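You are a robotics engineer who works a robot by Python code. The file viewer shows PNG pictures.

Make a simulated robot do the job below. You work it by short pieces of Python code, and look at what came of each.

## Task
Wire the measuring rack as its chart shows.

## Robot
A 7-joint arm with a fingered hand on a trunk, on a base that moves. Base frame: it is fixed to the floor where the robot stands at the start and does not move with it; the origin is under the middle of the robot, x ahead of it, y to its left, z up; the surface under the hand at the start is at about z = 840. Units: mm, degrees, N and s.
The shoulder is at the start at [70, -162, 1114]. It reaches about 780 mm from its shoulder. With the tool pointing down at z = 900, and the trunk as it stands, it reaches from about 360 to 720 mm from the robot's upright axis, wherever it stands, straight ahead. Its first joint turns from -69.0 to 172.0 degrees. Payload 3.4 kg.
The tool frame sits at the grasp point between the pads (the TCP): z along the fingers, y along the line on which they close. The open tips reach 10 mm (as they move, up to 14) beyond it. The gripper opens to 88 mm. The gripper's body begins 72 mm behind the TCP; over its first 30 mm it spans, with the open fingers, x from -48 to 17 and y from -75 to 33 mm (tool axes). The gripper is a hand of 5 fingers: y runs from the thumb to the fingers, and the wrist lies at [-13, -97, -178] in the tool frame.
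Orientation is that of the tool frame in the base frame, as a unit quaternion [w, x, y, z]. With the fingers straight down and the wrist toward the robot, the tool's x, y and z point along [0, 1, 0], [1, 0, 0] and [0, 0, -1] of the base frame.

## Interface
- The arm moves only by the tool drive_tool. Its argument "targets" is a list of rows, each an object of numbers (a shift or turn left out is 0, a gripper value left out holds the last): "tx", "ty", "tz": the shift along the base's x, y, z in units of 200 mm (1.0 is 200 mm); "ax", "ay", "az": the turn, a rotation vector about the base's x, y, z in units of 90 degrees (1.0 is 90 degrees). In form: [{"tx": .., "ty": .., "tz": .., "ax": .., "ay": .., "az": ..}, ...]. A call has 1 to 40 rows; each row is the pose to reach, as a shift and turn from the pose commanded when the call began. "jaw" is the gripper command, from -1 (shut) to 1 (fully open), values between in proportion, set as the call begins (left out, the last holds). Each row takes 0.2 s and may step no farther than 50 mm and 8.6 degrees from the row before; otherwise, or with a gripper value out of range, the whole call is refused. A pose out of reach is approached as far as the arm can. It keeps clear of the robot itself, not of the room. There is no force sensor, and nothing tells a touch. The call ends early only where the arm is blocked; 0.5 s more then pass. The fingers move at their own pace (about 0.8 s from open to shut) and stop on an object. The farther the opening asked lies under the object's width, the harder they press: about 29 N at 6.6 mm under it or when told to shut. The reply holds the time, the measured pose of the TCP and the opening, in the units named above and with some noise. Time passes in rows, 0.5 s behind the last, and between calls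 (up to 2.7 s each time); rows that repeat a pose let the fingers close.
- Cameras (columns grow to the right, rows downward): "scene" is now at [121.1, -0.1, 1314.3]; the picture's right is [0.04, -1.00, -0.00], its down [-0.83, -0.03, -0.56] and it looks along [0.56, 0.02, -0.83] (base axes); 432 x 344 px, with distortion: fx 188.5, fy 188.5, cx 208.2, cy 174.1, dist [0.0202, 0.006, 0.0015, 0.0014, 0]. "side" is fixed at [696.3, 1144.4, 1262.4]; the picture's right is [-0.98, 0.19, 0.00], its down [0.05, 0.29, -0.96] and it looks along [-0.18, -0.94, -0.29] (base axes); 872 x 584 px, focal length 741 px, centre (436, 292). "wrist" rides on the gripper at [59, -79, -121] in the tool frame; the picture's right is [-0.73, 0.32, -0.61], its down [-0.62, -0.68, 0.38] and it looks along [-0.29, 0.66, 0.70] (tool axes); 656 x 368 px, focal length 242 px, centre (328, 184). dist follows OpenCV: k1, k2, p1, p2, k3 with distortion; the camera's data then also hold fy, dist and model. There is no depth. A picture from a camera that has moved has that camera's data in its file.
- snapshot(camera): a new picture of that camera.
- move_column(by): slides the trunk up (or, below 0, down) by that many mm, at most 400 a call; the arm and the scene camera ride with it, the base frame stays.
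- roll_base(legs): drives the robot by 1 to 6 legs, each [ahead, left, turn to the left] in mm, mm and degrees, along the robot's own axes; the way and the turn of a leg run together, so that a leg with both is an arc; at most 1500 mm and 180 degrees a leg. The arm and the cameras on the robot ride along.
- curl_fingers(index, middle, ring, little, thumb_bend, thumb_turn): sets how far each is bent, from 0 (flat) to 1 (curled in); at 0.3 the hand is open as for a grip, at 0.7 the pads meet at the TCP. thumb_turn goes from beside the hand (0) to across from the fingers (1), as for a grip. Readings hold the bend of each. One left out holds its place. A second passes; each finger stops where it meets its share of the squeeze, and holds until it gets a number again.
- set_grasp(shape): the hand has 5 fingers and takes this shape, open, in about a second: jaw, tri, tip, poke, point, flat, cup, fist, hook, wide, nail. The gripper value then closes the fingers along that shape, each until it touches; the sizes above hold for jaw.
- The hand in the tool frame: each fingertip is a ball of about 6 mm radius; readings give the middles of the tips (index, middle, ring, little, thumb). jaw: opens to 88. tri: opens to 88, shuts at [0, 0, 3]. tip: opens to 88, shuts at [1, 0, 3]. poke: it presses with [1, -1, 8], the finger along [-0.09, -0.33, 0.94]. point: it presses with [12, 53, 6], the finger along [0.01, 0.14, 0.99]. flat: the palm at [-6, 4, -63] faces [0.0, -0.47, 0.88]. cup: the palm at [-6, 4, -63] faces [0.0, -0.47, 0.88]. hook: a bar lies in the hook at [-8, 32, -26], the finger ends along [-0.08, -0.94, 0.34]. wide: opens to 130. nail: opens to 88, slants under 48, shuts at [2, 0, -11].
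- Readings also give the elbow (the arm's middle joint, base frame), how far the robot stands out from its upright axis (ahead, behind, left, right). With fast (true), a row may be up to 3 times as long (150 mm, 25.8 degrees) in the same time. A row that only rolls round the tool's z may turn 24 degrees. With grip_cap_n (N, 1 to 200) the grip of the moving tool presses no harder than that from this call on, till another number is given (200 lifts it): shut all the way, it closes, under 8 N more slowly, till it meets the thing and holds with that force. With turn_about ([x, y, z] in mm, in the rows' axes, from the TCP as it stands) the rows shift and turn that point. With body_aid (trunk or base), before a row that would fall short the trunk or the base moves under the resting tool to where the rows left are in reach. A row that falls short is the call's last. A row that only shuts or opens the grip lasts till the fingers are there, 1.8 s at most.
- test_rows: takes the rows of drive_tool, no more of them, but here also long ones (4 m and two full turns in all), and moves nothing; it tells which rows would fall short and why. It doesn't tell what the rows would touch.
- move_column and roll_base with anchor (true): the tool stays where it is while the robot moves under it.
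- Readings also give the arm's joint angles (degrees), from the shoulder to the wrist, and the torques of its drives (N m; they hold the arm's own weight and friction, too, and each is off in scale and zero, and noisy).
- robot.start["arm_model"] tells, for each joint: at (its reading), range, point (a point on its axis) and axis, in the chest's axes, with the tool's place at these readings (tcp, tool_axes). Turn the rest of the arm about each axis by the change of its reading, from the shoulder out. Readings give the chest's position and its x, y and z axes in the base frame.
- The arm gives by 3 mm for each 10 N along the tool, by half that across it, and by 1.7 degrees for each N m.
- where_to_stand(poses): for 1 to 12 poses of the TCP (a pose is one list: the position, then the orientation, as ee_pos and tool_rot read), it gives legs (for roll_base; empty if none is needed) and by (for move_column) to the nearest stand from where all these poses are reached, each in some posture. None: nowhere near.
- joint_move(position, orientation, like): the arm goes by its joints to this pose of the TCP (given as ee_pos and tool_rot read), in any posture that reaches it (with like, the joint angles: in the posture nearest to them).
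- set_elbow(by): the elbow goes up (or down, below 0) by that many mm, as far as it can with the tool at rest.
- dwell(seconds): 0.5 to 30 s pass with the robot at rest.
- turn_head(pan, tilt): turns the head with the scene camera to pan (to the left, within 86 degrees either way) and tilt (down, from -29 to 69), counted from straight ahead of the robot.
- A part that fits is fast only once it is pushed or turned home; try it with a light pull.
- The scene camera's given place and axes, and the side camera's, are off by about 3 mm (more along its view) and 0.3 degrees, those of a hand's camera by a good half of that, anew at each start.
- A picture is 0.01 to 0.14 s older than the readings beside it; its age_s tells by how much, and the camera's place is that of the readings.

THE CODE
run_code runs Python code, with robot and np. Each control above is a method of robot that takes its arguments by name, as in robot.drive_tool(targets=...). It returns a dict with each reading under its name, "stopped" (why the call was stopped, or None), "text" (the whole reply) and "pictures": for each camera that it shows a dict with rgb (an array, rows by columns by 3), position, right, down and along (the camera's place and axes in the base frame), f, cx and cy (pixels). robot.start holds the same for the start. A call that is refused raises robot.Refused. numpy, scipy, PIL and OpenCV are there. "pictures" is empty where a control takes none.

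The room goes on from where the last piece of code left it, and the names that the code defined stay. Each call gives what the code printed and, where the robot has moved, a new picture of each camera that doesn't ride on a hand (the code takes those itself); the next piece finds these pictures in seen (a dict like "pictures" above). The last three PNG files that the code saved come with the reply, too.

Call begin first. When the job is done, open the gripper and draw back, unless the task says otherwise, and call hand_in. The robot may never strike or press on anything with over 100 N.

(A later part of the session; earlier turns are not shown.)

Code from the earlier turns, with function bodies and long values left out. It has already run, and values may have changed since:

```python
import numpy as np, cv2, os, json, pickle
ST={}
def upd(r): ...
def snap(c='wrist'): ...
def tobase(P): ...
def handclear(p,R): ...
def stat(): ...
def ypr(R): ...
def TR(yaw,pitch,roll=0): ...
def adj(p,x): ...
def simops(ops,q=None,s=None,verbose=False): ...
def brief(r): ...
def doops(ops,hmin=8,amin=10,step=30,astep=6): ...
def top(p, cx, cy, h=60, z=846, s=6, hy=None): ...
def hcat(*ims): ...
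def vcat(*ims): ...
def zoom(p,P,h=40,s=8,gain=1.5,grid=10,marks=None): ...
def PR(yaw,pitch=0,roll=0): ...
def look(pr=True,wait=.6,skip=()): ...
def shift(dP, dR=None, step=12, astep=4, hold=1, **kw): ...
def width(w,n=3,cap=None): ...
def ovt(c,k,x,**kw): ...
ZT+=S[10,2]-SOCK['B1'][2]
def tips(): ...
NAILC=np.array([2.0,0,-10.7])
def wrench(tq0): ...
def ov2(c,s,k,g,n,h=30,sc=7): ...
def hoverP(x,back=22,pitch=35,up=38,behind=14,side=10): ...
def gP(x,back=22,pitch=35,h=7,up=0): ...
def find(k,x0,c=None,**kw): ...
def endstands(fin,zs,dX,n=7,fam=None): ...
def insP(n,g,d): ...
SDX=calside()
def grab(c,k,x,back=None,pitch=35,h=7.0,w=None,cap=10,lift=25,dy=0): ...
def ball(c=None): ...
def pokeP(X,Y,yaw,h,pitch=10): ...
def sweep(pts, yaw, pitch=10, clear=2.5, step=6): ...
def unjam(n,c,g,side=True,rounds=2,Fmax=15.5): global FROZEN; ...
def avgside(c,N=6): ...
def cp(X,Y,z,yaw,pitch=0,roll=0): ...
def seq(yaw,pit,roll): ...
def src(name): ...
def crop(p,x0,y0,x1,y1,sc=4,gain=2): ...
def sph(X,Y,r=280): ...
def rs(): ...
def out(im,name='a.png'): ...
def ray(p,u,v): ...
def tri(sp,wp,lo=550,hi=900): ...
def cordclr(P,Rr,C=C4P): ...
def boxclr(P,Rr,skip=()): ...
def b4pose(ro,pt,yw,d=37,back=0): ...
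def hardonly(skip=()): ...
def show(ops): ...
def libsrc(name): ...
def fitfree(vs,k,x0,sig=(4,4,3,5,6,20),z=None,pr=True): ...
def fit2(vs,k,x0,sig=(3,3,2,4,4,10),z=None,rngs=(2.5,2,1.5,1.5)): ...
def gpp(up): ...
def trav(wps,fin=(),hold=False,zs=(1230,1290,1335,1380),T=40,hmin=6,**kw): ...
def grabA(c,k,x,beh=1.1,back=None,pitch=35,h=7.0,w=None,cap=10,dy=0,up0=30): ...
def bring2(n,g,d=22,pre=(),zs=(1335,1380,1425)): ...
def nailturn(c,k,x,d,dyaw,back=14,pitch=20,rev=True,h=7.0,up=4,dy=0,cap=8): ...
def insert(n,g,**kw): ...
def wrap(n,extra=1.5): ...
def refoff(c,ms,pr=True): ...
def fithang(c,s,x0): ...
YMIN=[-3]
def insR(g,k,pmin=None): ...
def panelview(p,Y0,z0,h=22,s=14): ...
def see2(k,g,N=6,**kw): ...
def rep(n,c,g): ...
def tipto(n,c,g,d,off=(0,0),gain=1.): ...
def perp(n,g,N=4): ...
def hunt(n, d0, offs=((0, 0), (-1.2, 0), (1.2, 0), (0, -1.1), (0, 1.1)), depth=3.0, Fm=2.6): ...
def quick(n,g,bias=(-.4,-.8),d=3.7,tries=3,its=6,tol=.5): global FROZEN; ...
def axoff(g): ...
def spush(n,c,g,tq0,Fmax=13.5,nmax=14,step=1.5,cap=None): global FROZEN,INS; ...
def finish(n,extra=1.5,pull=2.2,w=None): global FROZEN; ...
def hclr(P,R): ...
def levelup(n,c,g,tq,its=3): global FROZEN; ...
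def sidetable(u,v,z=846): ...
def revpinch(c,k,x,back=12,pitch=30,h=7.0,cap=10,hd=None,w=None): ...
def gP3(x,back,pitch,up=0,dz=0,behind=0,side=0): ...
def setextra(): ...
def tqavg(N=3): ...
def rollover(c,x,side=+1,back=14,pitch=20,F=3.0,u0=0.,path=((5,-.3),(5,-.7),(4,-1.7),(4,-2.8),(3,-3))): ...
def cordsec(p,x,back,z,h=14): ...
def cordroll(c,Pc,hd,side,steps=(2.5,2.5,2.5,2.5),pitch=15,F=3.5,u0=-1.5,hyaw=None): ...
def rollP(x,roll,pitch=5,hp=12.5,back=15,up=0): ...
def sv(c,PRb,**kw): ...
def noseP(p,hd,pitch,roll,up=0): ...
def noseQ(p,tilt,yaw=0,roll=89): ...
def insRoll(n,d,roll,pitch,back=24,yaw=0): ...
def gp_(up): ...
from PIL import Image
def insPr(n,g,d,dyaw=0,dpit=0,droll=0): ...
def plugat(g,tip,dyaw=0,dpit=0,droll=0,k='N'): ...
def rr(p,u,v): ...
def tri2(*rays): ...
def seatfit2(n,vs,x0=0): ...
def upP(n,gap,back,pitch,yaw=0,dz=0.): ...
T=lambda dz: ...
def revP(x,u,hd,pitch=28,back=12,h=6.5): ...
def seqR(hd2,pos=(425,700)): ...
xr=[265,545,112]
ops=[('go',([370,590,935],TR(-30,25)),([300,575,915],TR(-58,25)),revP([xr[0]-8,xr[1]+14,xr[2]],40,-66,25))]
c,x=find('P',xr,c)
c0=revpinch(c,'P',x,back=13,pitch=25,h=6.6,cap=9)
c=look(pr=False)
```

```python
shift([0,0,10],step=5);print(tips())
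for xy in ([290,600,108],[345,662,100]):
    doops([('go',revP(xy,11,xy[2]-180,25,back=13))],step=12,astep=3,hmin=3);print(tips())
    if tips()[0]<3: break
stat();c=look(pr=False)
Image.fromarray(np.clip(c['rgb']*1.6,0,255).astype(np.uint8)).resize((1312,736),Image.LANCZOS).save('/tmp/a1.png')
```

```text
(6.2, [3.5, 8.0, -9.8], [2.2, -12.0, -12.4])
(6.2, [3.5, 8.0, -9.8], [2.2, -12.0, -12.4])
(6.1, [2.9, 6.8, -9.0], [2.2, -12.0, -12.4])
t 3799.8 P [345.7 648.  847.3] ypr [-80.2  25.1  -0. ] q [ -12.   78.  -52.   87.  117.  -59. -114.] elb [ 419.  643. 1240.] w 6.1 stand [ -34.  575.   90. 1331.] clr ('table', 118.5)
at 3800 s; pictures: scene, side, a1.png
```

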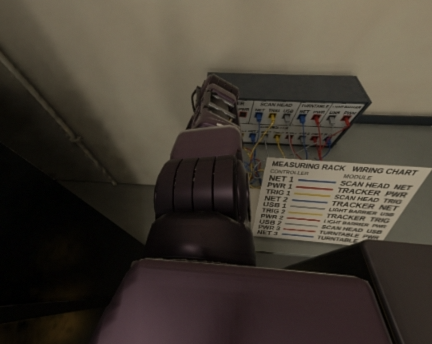

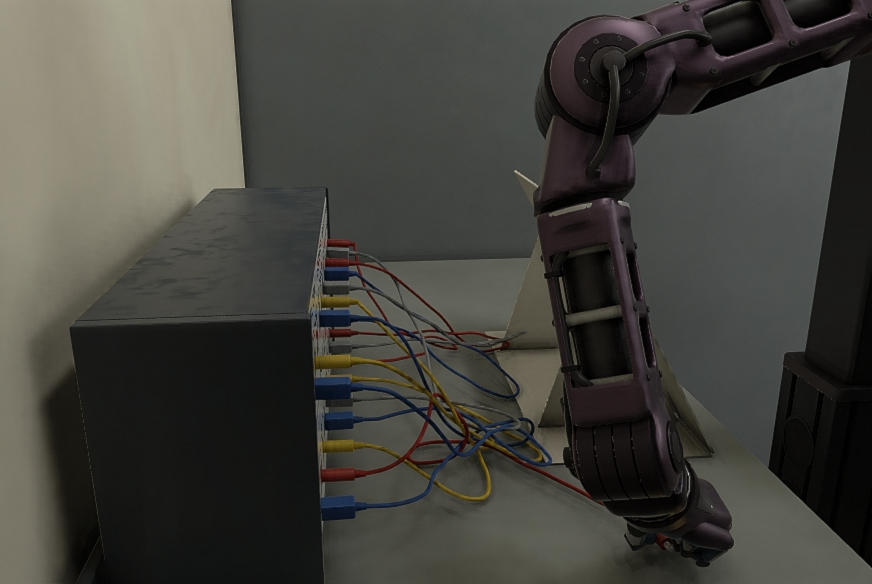

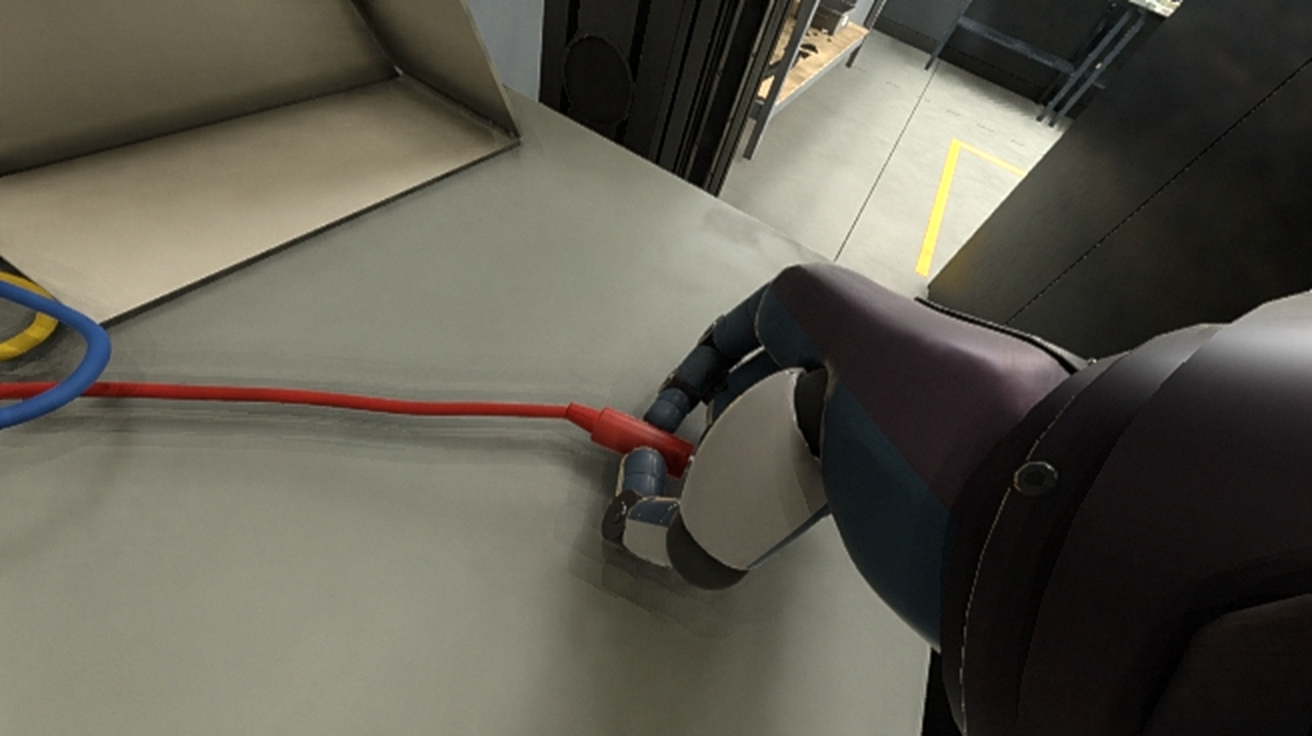

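```python
for xy in ([425,700,85],[440,695,75],[450,690,65],[410,700,90]):
    r=simops([('go',revP([385,700,95],11,-85,25,13),revP(xy,11,xy[2]-180,25,13),revP(xy,0,xy[2]-180,25,13))])
    fin=[hoverP(xy,22,33),gP(xy,22,33)]
    print(xy,r['ok'],r['mm'],r['q'],{k_:round(v) for k_,v in handclear(tobase(fin[1][0]),fin[1][1]).items()},hclr(*fin[1]))
    print('   ',[(round(e[0]),)+tuple(e[1:]) for e in endstands(fin,(1230,1290,1335,1380),(0,-50,-110),6)])
```

```text
[425, 700, 85] True 4 [  -4.   68.  -48.   51.  126.  -77. -126.] {'chart': 87, 'rack': 184, 'table': -2, 'back': 352, 'right': 1003} (64.6, [520.0, 570.0, 895.0])
    [(15, -85, 582, 1335), (15, -35, 582, 1380), (15, -105, 652, 1335), (14, -55, 652, 1380), (14, -135, 547, 1335), (14, -165, 617, 1335)]
[440, 695, 75] True 1 [  -5.   66.  -46.   42.  132.  -80. -127.] {'chart': 94, 'rack': 176, 'table': -2, 'back': 344, 'right': 1012} (57.3, [520.0, 570.0, 895.0])
    [(22, -145, 577, 1335), (22, -85, 577, 1380), (22, -165, 647, 1335), (22, -105, 647, 1380), (21, -125, 542, 1290), (21, -105, 507, 1335)]
[450, 690, 65] True 1 [  -2.   66.  -58.   35.  148.  -80. -129.] {'chart': 103, 'rack': 172, 'table': -2, 'back': 340, 'right': 1023} (53.9, [520.0, 570.0, 895.0])
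    [(31, -145, 573, 1335), (30, -165, 643, 1335), (30, -175, 713, 1335), (30, -155, 608, 1380), (30, -125, 538, 1380), (29, -175, 678, 1380)]
[410, 700, 90] True 7 [  -5.   70.  -49.   59.  123.  -74. -124.] {'chart': 79, 'rack': 195, 'table': -2, 'back': 363, 'right': 997} (74.3, [520.0, 570.0, 895.0])
    [(11, -85, 582, 1335), (10, -35, 582, 1380), (10, -55, 617, 1335), (10, -45, 512, 1335), (10, -105, 652, 1335), (10, -55, 652, 1380)]
at 3800 s; pictures: none, as the robot has not moved
```

```python
for z in (1331,1290,1250):
  for st in ((-34,575),(-10,520),(10,480)):
    for xy in ([420,690,68],[400,690,68]):
        ops=[('acol',z),('anchor',*st),('go',revP([372,725,97],11,-85,25,13),revP(xy,11,xy[2]-180,25,13),revP(xy,0,xy[2]-180,25,13))]
        r=simops(ops);print(z,st,xy,r['ok'],r['mm'],r['arm'],r['q'])
for xy in ([420,690,68],[400,690,68]):
    fin=[hoverP(xy,22,33),gP(xy,22,33)]
    print('   ',[(round(e[0]),)+tuple(e[1:]) for e in endstands(fin,(1230,1290,1335,1380),(0,-50,-110),6)])
```

```text
1331 (-34, 575) [420, 690, 68] True 9 70 [ -14.   70.  -44.   52.  141.  -72. -122.]
1331 (-34, 575) [400, 690, 68] True 9 89 [ -17.   72.  -44.   60.  142.  -66. -120.]
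1331 (-10, 520) [420, 690, 68] True 3 70 [  -6.   68.  -42.   56.  133.  -72. -112.]
1331 (-10, 520) [400, 690, 68] True 3 89 [  -9.   69.  -42.   63.  133.  -67. -109.]
1331 (10, 480) [420, 690, 68] True 1 70 [   2.   66.  -47.   58.  130.  -71. -105.]
1331 (10, 480) [400, 690, 68] True 1 78 [   0.   67.  -47.   64.  130.  -66. -102.]
1290 (-34, 575) [420, 690, 68] True 11 70 [ -19.   80.  -47.   65.  151.  -67. -123.]
1290 (-34, 575) [400, 690, 68] True 9 89 [ -21.   82.  -48.   71.  152.  -61. -122.]
1290 (-10, 520) [420, 690, 68] True 3 70 [ -13.   77.  -41.   68.  139.  -67. -110.]
1290 (-10, 520) [400, 690, 68] True 3 89 [ -15.   79.  -41.   74.  140.  -63. -108.]
1290 (10, 480) [420, 690, 68] True 1 67 [   0.   75.  -49.   69.  136.  -67. -103.]
1290 (10, 480) [400, 690, 68] True 1 67 [  -1.   76.  -49.   75.  136.  -63. -100.]
1250 (-34, 575) [420, 690, 68] True 1 70 [ -19.   90.  -54.   74.  161.  -63. -127.]
1250 (-34, 575) [400, 690, 68] True 1 89 [ -14.   92.  -60.   80.  161.  -58. -126.]
1250 (-10, 520) [420, 690, 68] True 3 70 [ -19.   87.  -41.   77.  148.  -64. -111.]
1250 (-10, 520) [400, 690, 68] True 3 83 [ -19.   88.  -42.   83.  149.  -59. -110.]
1250 (10, 480) [420, 690, 68] True 1 52 [   2.   84.  -54.   78.  142.  -64. -102.]
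1250 (10, 480) [400, 690, 68] True 1 52 [   2.   85.  -55.   84.  141.  -60. -100.]
    [(29, -145, 573, 1380), (29, -165, 643, 1380), (28, -175, 713, 1380), (28, -175, 678, 1335), (28, -155, 608, 1335), (26, -165, 783, 1380)]
    [(29, -175, 678, 1380), (28, -155, 608, 1380), (25, -175, 748, 1380), (22, -125, 538, 1380), (22, -145, 573, 1335), (22, -165, 643, 1335)]
at 3800 s; pictures: none, as the robot has not moved
```

```python
tq=np.array(ST['joint torques'])
for i in range(4):
    shift([-3,10,0],step=5);print(wrench(tq).round(1),tips()[0])
    if tips()[0]<5: break
s=snap('side');im=zoom(adj(s,SDX),[520,520,880],130,4,gain=1.8)
doops([('go',revP([375,708,90],11,-90,25,13),revP([415,690,68],9,-112,25,13))],step=10,astep=3,hmin=3);print(tips());stat()
c=look(pr=False);out(im)
Image.fromarray(np.clip(c['rgb']*1.6,0,255).astype(np.uint8)).resize((1312,736),Image.LANCZOS).save('/tmp/a1.png')
```

```text
[-0.1  0.5 -0. ] 6.1
[0.  1.  0.5] 6.1
[-0.1  1.1  0.6] 6.1
[-0.2  1.5  1. ] 6.1
(6.1, [2.9, 6.8, -9.0], [2.2, -12.0, -12.4])
t 3807.7 P [407.1 674.1 842.8] ypr [-112.    25.    -0.1] q [ -16.   74.  -47.   59.  145.  -68. -122.] elb [ 417.  635. 1223.] w 6.1 stand [ -34.  576.   90. 1331.] clr ('rack', 76.4)
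at 3808 s; pictures: scene, side, a.png, a1.png
```

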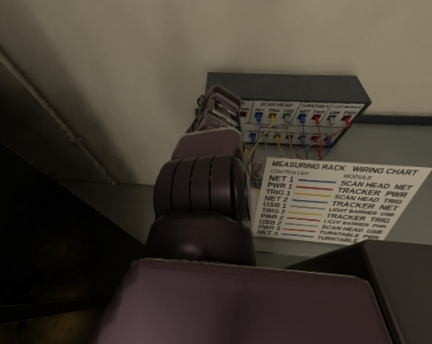

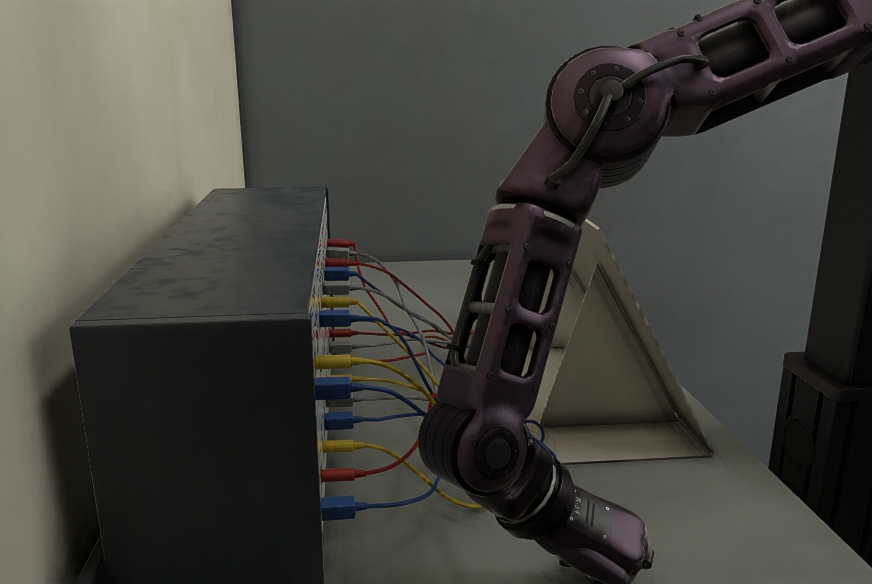

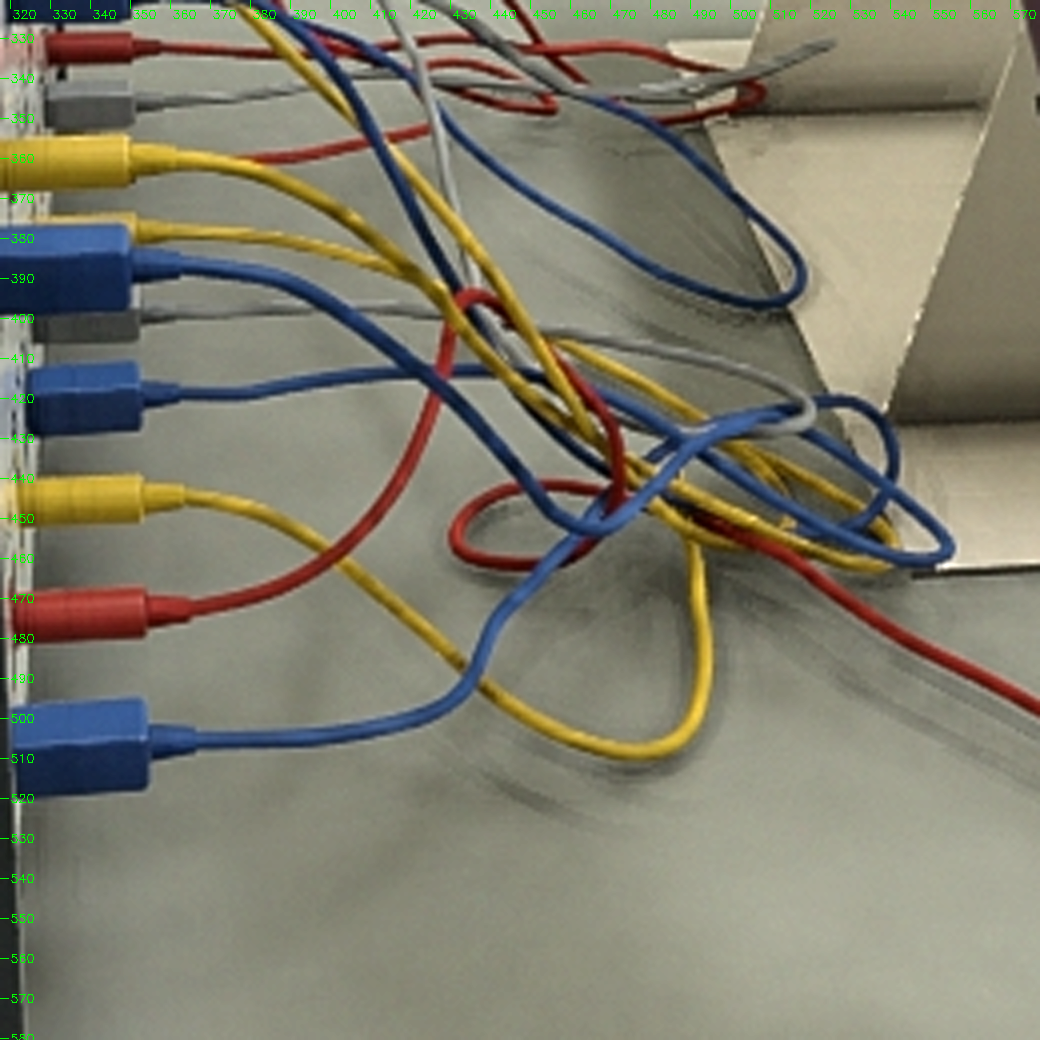

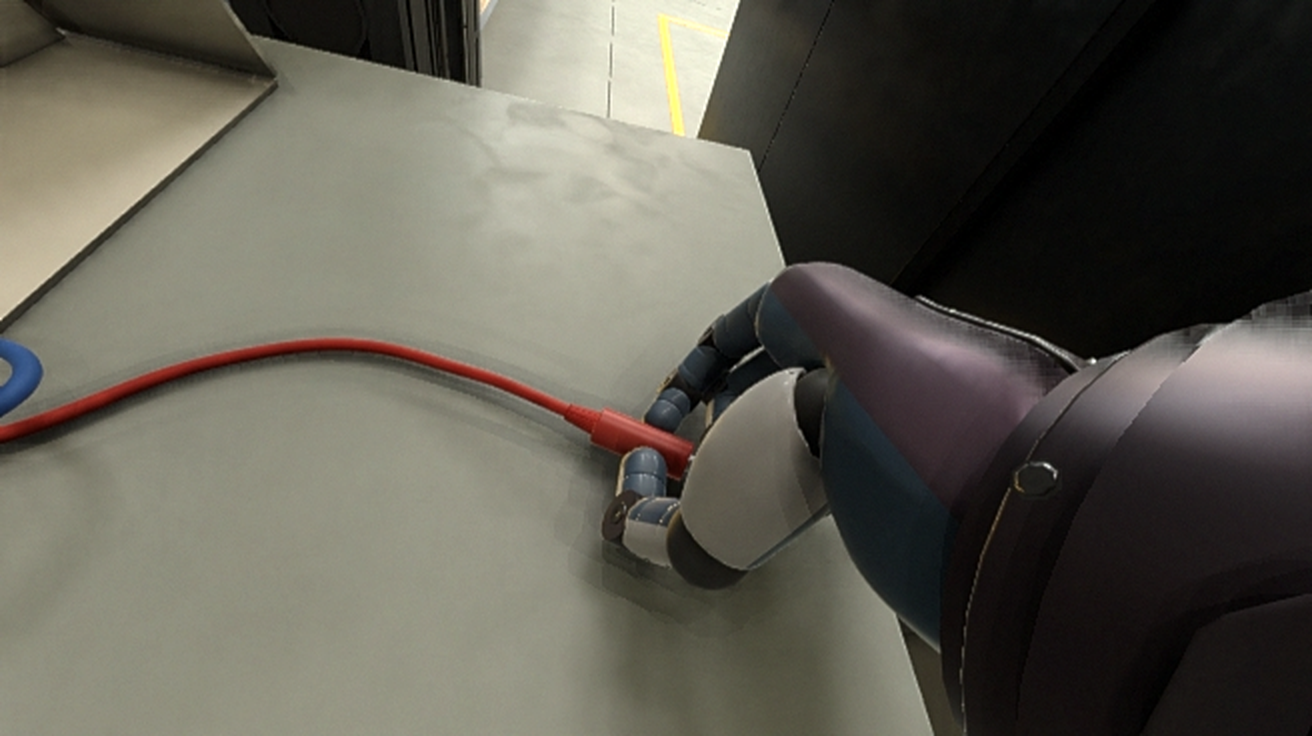

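```python
c=look(pr=False);hz=(c['P']+c['R']@NAILC)[2]-ZT;print(hz);tq=np.array(ST['joint torques'])
shift([0,0,-(hz-7.0)],step=3);print(wrench(tq).round(1))
width(16,4);width(21,3);shift([0,0,12],step=4);shift([0,0,25],step=8)
c=look(pr=False);c,x=find('P',[415,690,68],c)
out(hcat(ovt(c,'P',x,h=40,s=6,gain=2),top(c,410,640,h=80,z=845,s=3)))
```

```text
13.910736448602734
[-0.1 -0.4 -1. ]
found [376.8 693.2 844.8 127.1  -0.    0. ] score 0.21
at 3816 s; pictures: scene, side, a.png
```

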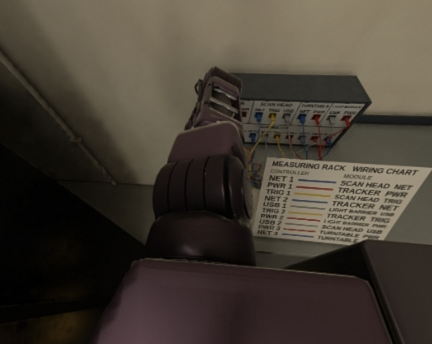

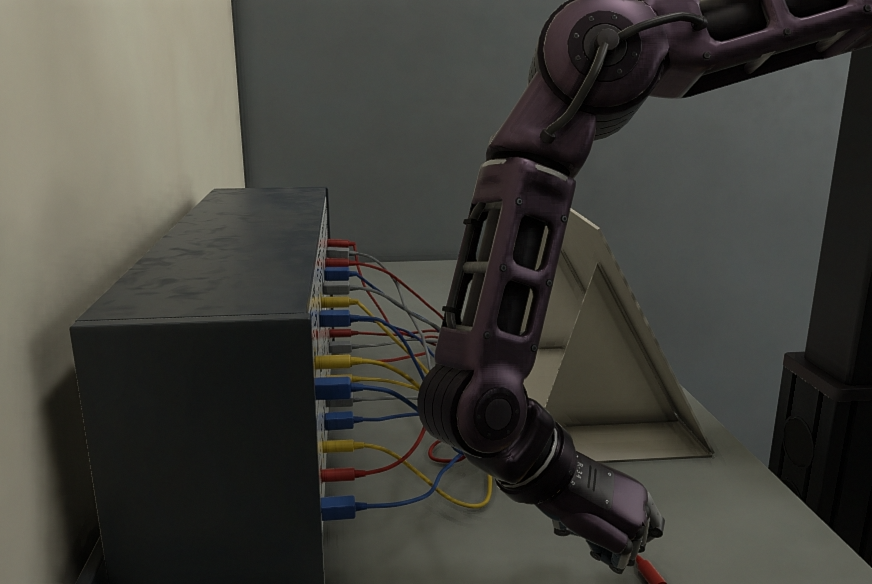

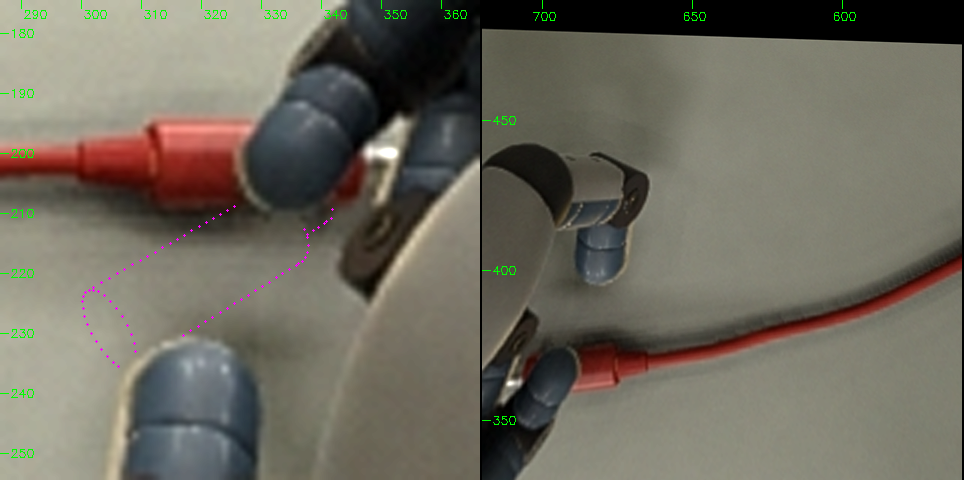

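```python
shift([0,0,15],step=8)
doops([('go',revP([375,725,85],55,-95,25,13))]);c=look(pr=False);c,x=find('P',[364,705,96],c)
out(hcat(ovt(c,'P',x,h=40,s=6,gain=2),top(c,390,640,h=80,z=845,s=3)))
for hd in (x[3],x[3]-8,x[3]-16):
  for pit in (28,33):
    xy=[x[0],x[1],hd];fin=[hoverP(xy,22,pit),gP(xy,22,pit)]
    print(round(hd),pit,[(round(e[0]),)+tuple(e[1:]) for e in endstands(fin,(1230,1290,1335,1380,1425),(0,-50,-110),6)])
```

```text
found [349.4 700.3 844.8 105.5  -0.   -0. ] score 0.52
105 28 [(9, -35, 582, 1335), (8, -75, 547, 1335), (8, -105, 617, 1335), (8, -45, 512, 1335), (8, -25, 547, 1380), (8, -55, 617, 1380)]
105 33 []
97 28 [(16, -145, 581, 1335), (16, -55, 616, 1380), (16, -85, 581, 1380), (15, -105, 511, 1335), (15, -165, 651, 1335), (15, -105, 651, 1380)]
97 33 [(9, -85, 582, 1335), (9, -35, 582, 1380), (8, -55, 652, 1380), (8, -135, 547, 1335), (8, -165, 617, 1335), (8, -75, 547, 1380)]
89 28 [(25, -145, 581, 1380), (24, -105, 616, 1425), (24, -125, 546, 1425), (24, -165, 651, 1425), (23, -175, 721, 1425), (23, -175, 686, 1380)]
89 33 [(19, -135, 547, 1335), (18, -55, 617, 1425), (18, -145, 582, 1380), (18, -85, 582, 1425), (18, -105, 512, 1380), (18, -165, 652, 1380)]
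at 3821 s; pictures: scene, side, a.png
```

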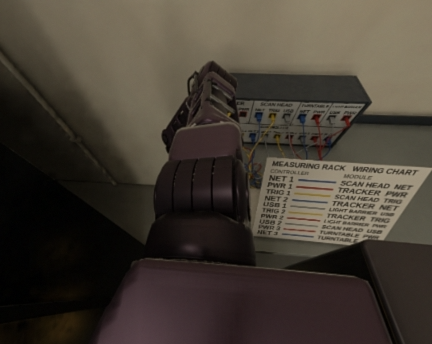

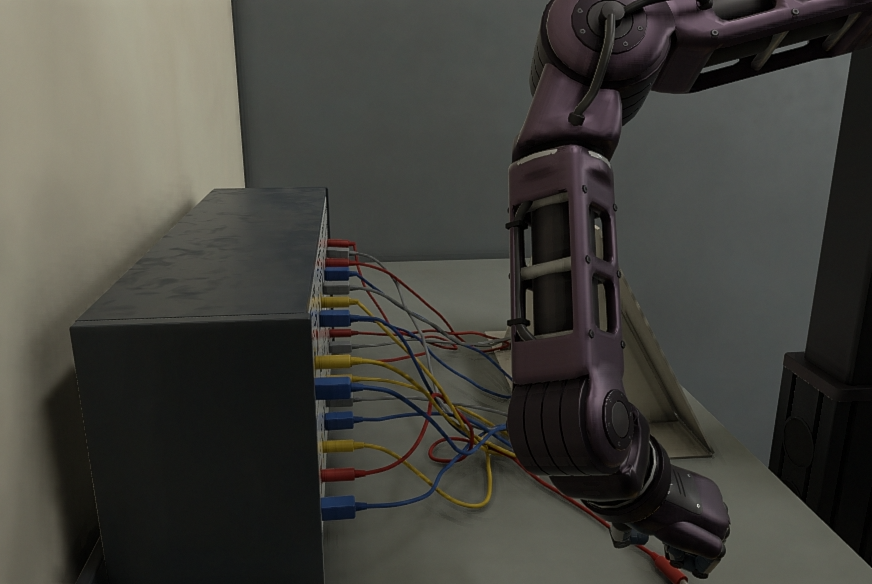

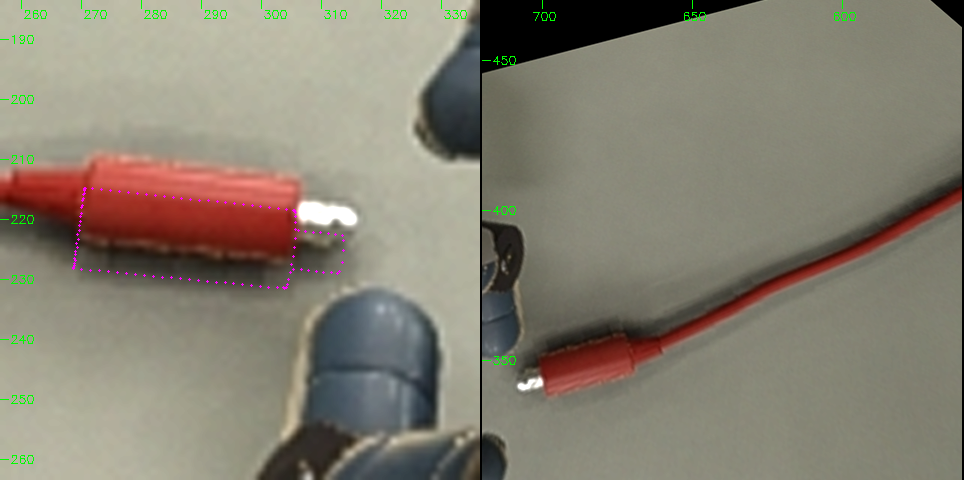

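```python
for i in range(3):
    upd(robot.dwell(seconds=5));c=look(pr=False);c,x=find('P',[x[0]-3,x[1],x[3]],c)
out(hcat(ovt(c,'P',x,h=40,s=6,gain=2),top(c,370,640,h=80,z=845,s=3)))
tail=x[:2]-PR(x[3])[:2,0]*40;print(tail)
for hd in (75,60,50):
    xy=np.r_[tail+PR(hd)[:2,0]*40,hd];fin=[hoverP(xy,22,33),gP(xy,22,33)]
    r=simops([('go',revP(x[[0,1,3]],20,x[3]-180,25,13),revP(x[[0,1,3]],0,x[3]-180,25,13),revP(xy,3,hd-180,25,13),revP(xy,30,hd-180,25,13))])
    print(xy.round(0),r['ok'],r['mm'],r['q'],[(round(e[0]),)+tuple(e[1:]) for e in endstands(fin,(1230,1290,1335,1380,1425),(0,-50,-110),6)])
```

```text
found [343.6 699.  844.8 105.4  -0.   -0. ] score 0.93
found [343.5 699.  844.8 105.7  -0.   -0. ] score 0.93
found [343.5 699.  844.8 105.6  -0.   -0. ] score 0.93
[354.29 660.48]
[365. 699.  75.] True 12 [ -24.   80.  -39.   79.  138.  -59. -114.] [(29, -165, 616, 1425), (29, -175, 686, 1425), (25, -165, 756, 1425), (23, -125, 546, 1425), (23, -145, 581, 1380), (22, -85, 301, 1425)]
[374. 695.  60.] True 10 [ -34.   80.  -35.   76.  154.  -55. -117.] [(29, -165, 614, 1425), (29, -175, 684, 1425), (28, -175, 754, 1425), (26, -155, 824, 1425), (22, -175, 719, 1380), (21, -165, 649, 1380)]
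[380. 691.  50.] True 1 [ -44.   79.  -26.   76.  163.  -53. -118.] [(29, -175, 682, 1425), (28, -175, 752, 1425), (28, -155, 822, 1425), (24, -175, 717, 1380), (24, -155, 612, 1425), (21, -165, 787, 1380)]
at 3838 s; pictures: scene, side, a.png
```

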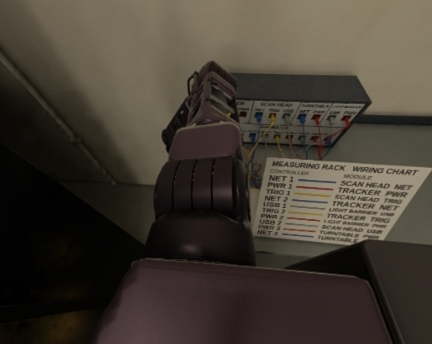

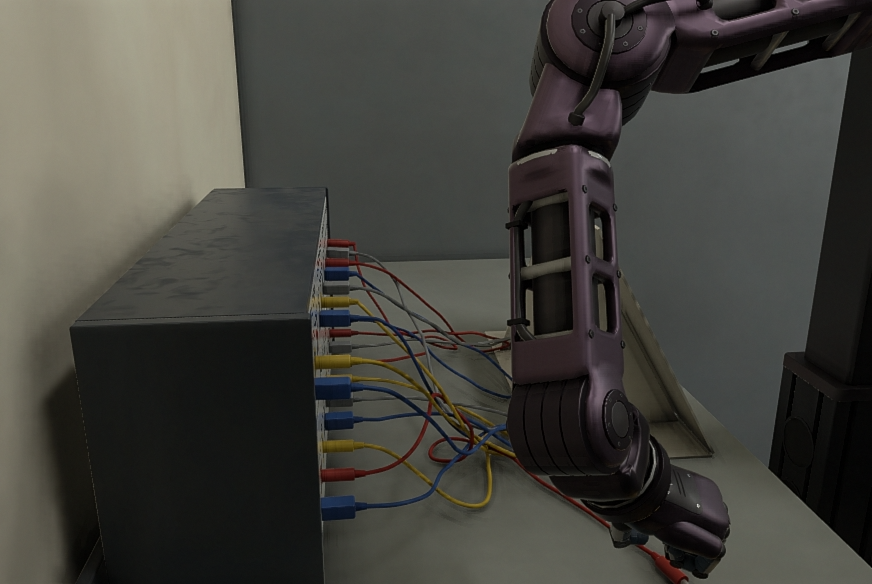

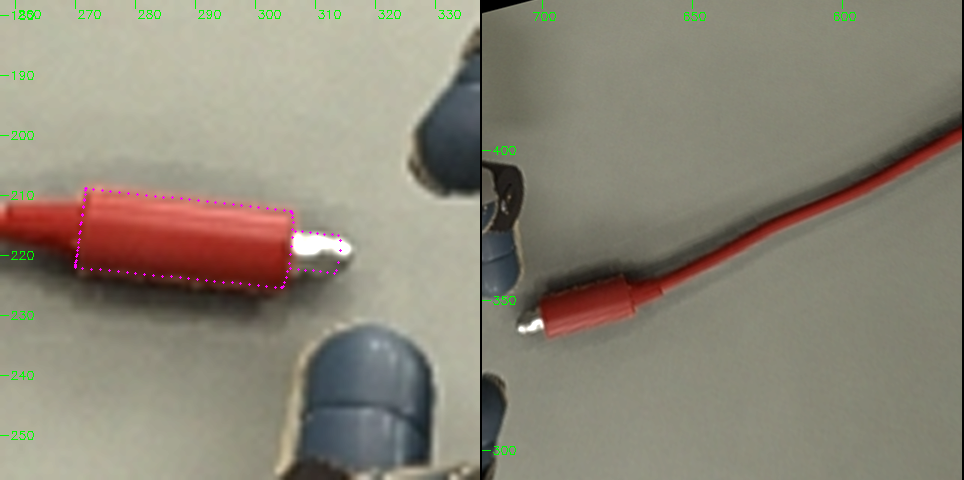

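```python
c0=revpinch(c,'P',x,back=13,pitch=25,h=6.6,cap=9)
shift([0,0,4],step=4)
wp=[revP(np.r_[tail+PR(hd)[:2,0]*41,hd],4,hd-180,25,13) for hd in (92,77,62)]
doops([('go',*wp)],step=8,astep=3,hmin=3);print(tips())
upd(robot.dwell(seconds=3))
c=look(pr=False);hz=(c['P']+c['R']@NAILC)[2]-ZT;print(hz);tq=np.array(ST['joint torques'])
shift([0,0,-(hz-6.8)],step=3);print(wrench(tq).round(1));upd(robot.dwell(seconds=2))
c1=look(pr=False)
width(14,4);upd(robot.dwell(seconds=1));width(21,3);c2=look(pr=False);shift([0,0,12],step=4);shift([0,0,25],step=8);upd(robot.dwell(seconds=3))
c=look(pr=False)
out(vcat(hcat(crop(c1,220,160,380,300,3,2),crop(c2,220,160,380,300,3,2)),top(c,360,670,h=60,hy=80,z=845,s=4)))
```

```text
down err [-1.6  1.1 -1.5] F [ 0.2 -1.1 -4.6]
(6.0, [3.7, 7.2, -10.1], [2.2, -12.2, -12.0])
(5.9, [3.0, 7.5, -11.4], [2.2, -12.2, -12.0])
10.24433187428258
[ 0.2  0.  -0.6]
at 3869 s; pictures: scene, side, a.png
```

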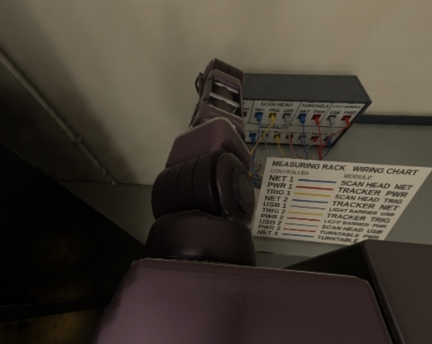

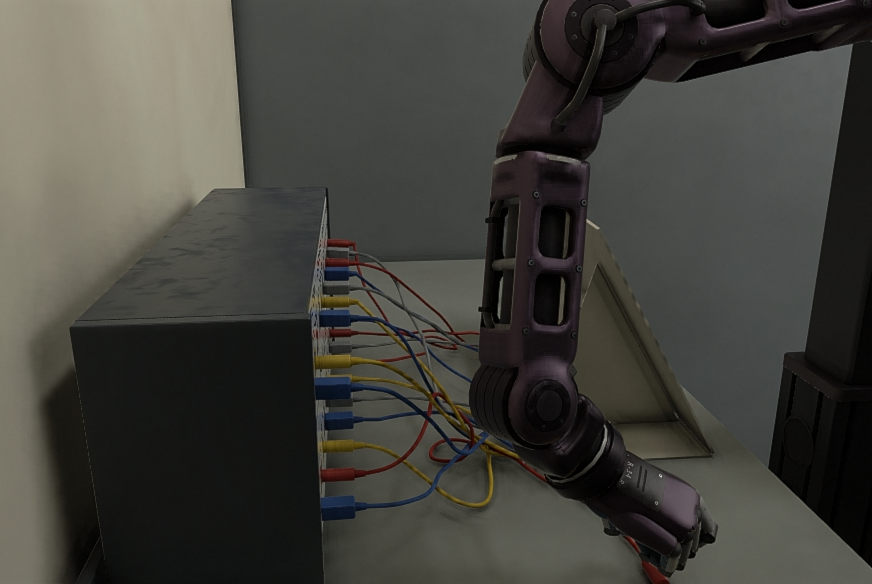

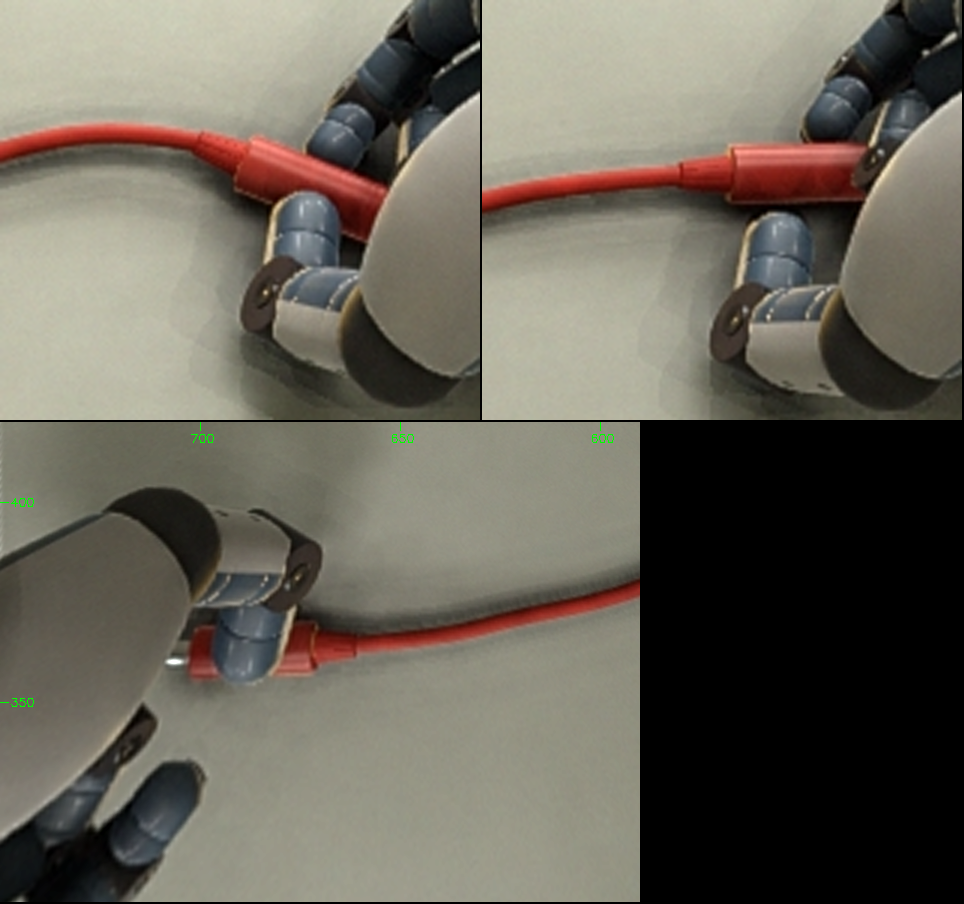

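```python
doops([('go',revP([372,722,85],70,-100,25,13))]);c=look(pr=False);c,x=find('P',[362,702,91],c)
xy=x[[0,1,3]]
doops([('go',([370,690,940],TR(-70,25)),([400,670,960],TR(-20,28)))]);stat()
fin=[hoverP(xy,22,32),gP(xy,22,32)]
P,R=hoverP(xy,22,32,up=70)
ops=trav([(P,R),fin[0]],fin,zs=(1335,1380,1425));stat()
c=look();c,x=find('P',xy,c)
out(hcat(ovt(c,'P',x,h=40,s=6,gain=2),top(c,370,670,h=60,z=845,s=4)))
```

```text
found [362.1 699.6 844.8  93.   -0.   -0. ] score 0.73
t 3875.0 P [399.  668.9 960.6] ypr [-20.   28.3   0.1] q [ -25.   93.  -33.  119.   78.  -81. -117.] elb [ 433.  667. 1319.] w 20.6 stand [ -35.  578.   90. 1331.] clr ('chart', 206.7)
travel A [-165.  616.   90. 1331.] mm 5 16 arm 24 24 hand 36 ex 40 q [ -41.   73.  -60.   84.  -49.  -61. -131.]
t 3884.8 P [374.2 667.4 874.8] ypr [93.2 31.9  0.3] q [ -44.   81.  -65.   91.  -49.  -66. -125.] elb [ 294.  642. 1267.] w 20.6 stand [-166.  616.   90. 1330.] clr ('chart', 25.2)
loc 44 [-1.26 -1.37  0.19  0.02  0.01  0.04] rms 0.17
found [363.  700.1 844.8  92.1  -0.    0. ] score 0.93
at 3885 s; pictures: scene, side, a.png
```

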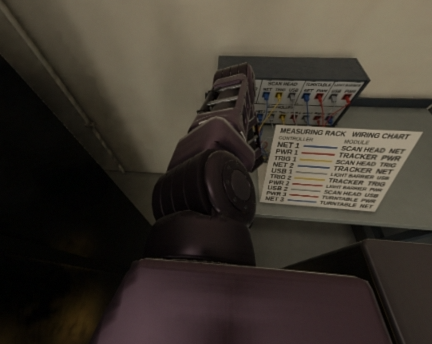

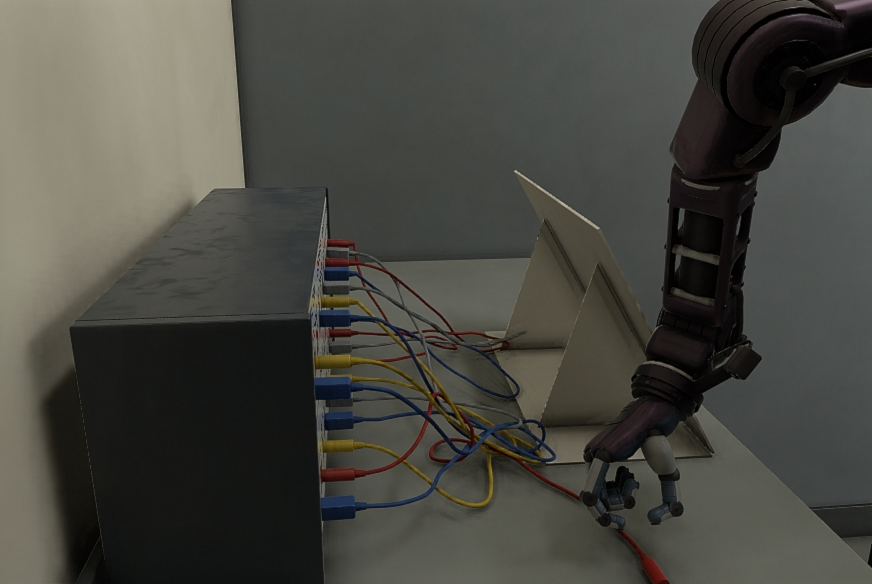

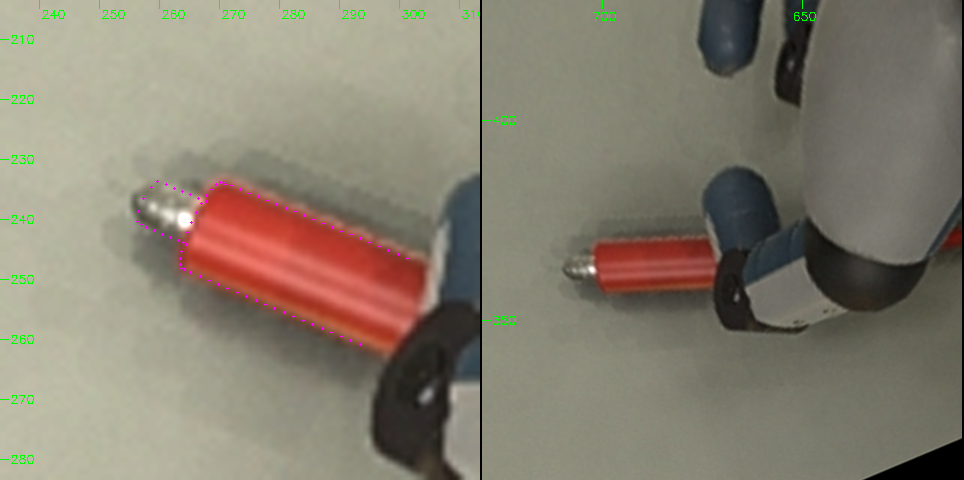

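```python
c,g,im=grab(c,'P',x,back=22,pitch=31,h=6.4,cap=10,lift=22)
print(axoff(g));stat();out(im)
```

```text
down err [-0.   0.7 -0.7] F [ 0.1 -0.  -1.7]
hold [20.  -5.6  1.6  7.2  0.5  0.1] (5.5, [4.9, 6.8, -11.3], [0.8, -11.9, -12.0])
1.0
t 3894.9 P [365.2 682.1 858.7] ypr [92.5 30.8  0. ] q [ -41.   79.  -63.   92.  -46.  -64. -131.] elb [ 292.  638. 1259.] w 5.5 stand [-166.  616.   90. 1330.] clr ('chart', 42.9)
at 3895 s; pictures: scene, side, a.png
```

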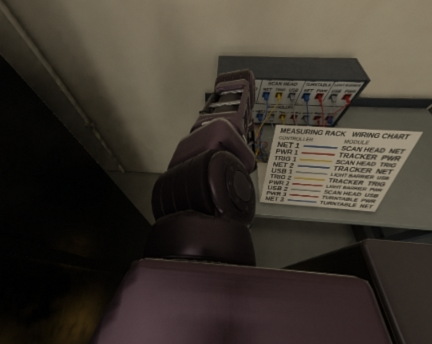

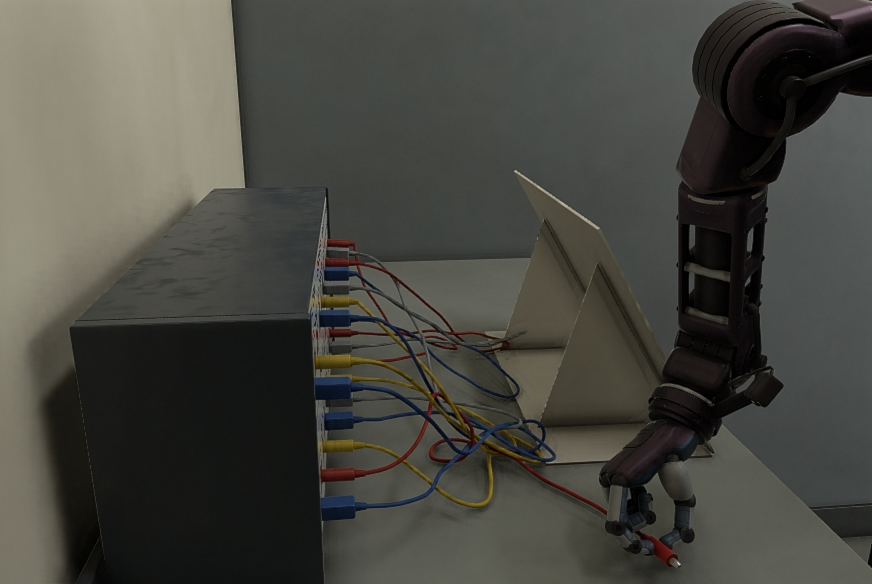

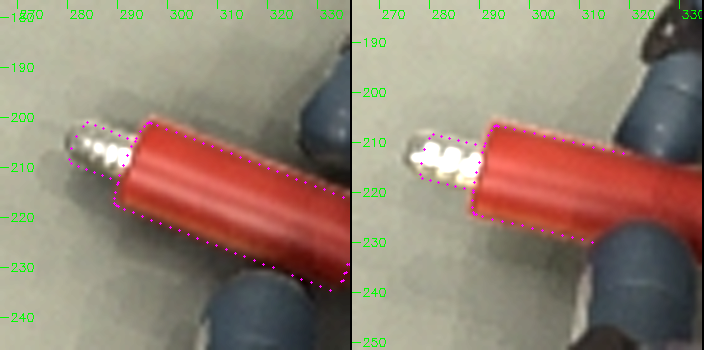

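```python
n='T3';shift([0,0,25],step=8)
c,s,g=see2('P',g,N=5,sp=3,spit=8);rep(n,c,g);print(tips(),axoff(g))
out(ov2(c,s,'P',g,n,h=35,sc=6))
for ym in (-3,-8):
    YMIN[0]=ym;fin=[insP(n,g,20),insP(n,g,-8)];print(ym,ypr(fin[0][1]).round(1),hclr(*fin[1]))
    print([(round(e[0]),)+tuple(e[1:]) for e in endstands(fin,(1230,1290,1335,1380,1425),(0,-50,-110),8)])
```

```text
T3 tip [-290.68  170.74 -119.75] ang [104.4   3.6   0.9] g [20.6 -5.9  1.5 11.8  7.6  0.1] loc 50 [-0.05 -0.7   0.86  0.06 -0.16  0.16]
(5.5, [4.9, 6.8, -11.3], [0.8, -11.9, -12.0]) 3.3
-3 [-3.  27.5  0. ] (11.8, [575.0, 566.0, 1000.0])
[(28, -155, 606, 1230), (25, -115, 746, 1230), (24, -115, 676, 1230), (24, -55, 781, 1230), (23, -45, 816, 1335), (22, -145, 571, 1290), (22, -155, 606, 1335), (22, 15, 501, 1380)]
-8 [-8.  27.5  0. ] (10.4, [598.0, 583.0, 1006.0])
[(26, -155, 608, 1230), (25, -115, 678, 1230), (24, -115, 748, 1230), (22, -105, 783, 1335), (22, -95, 818, 1290), (22, -105, 643, 1290), (21, -55, 783, 1230), (21, -145, 573, 1290)]
at 3897 s; pictures: scene, side, a.png
```

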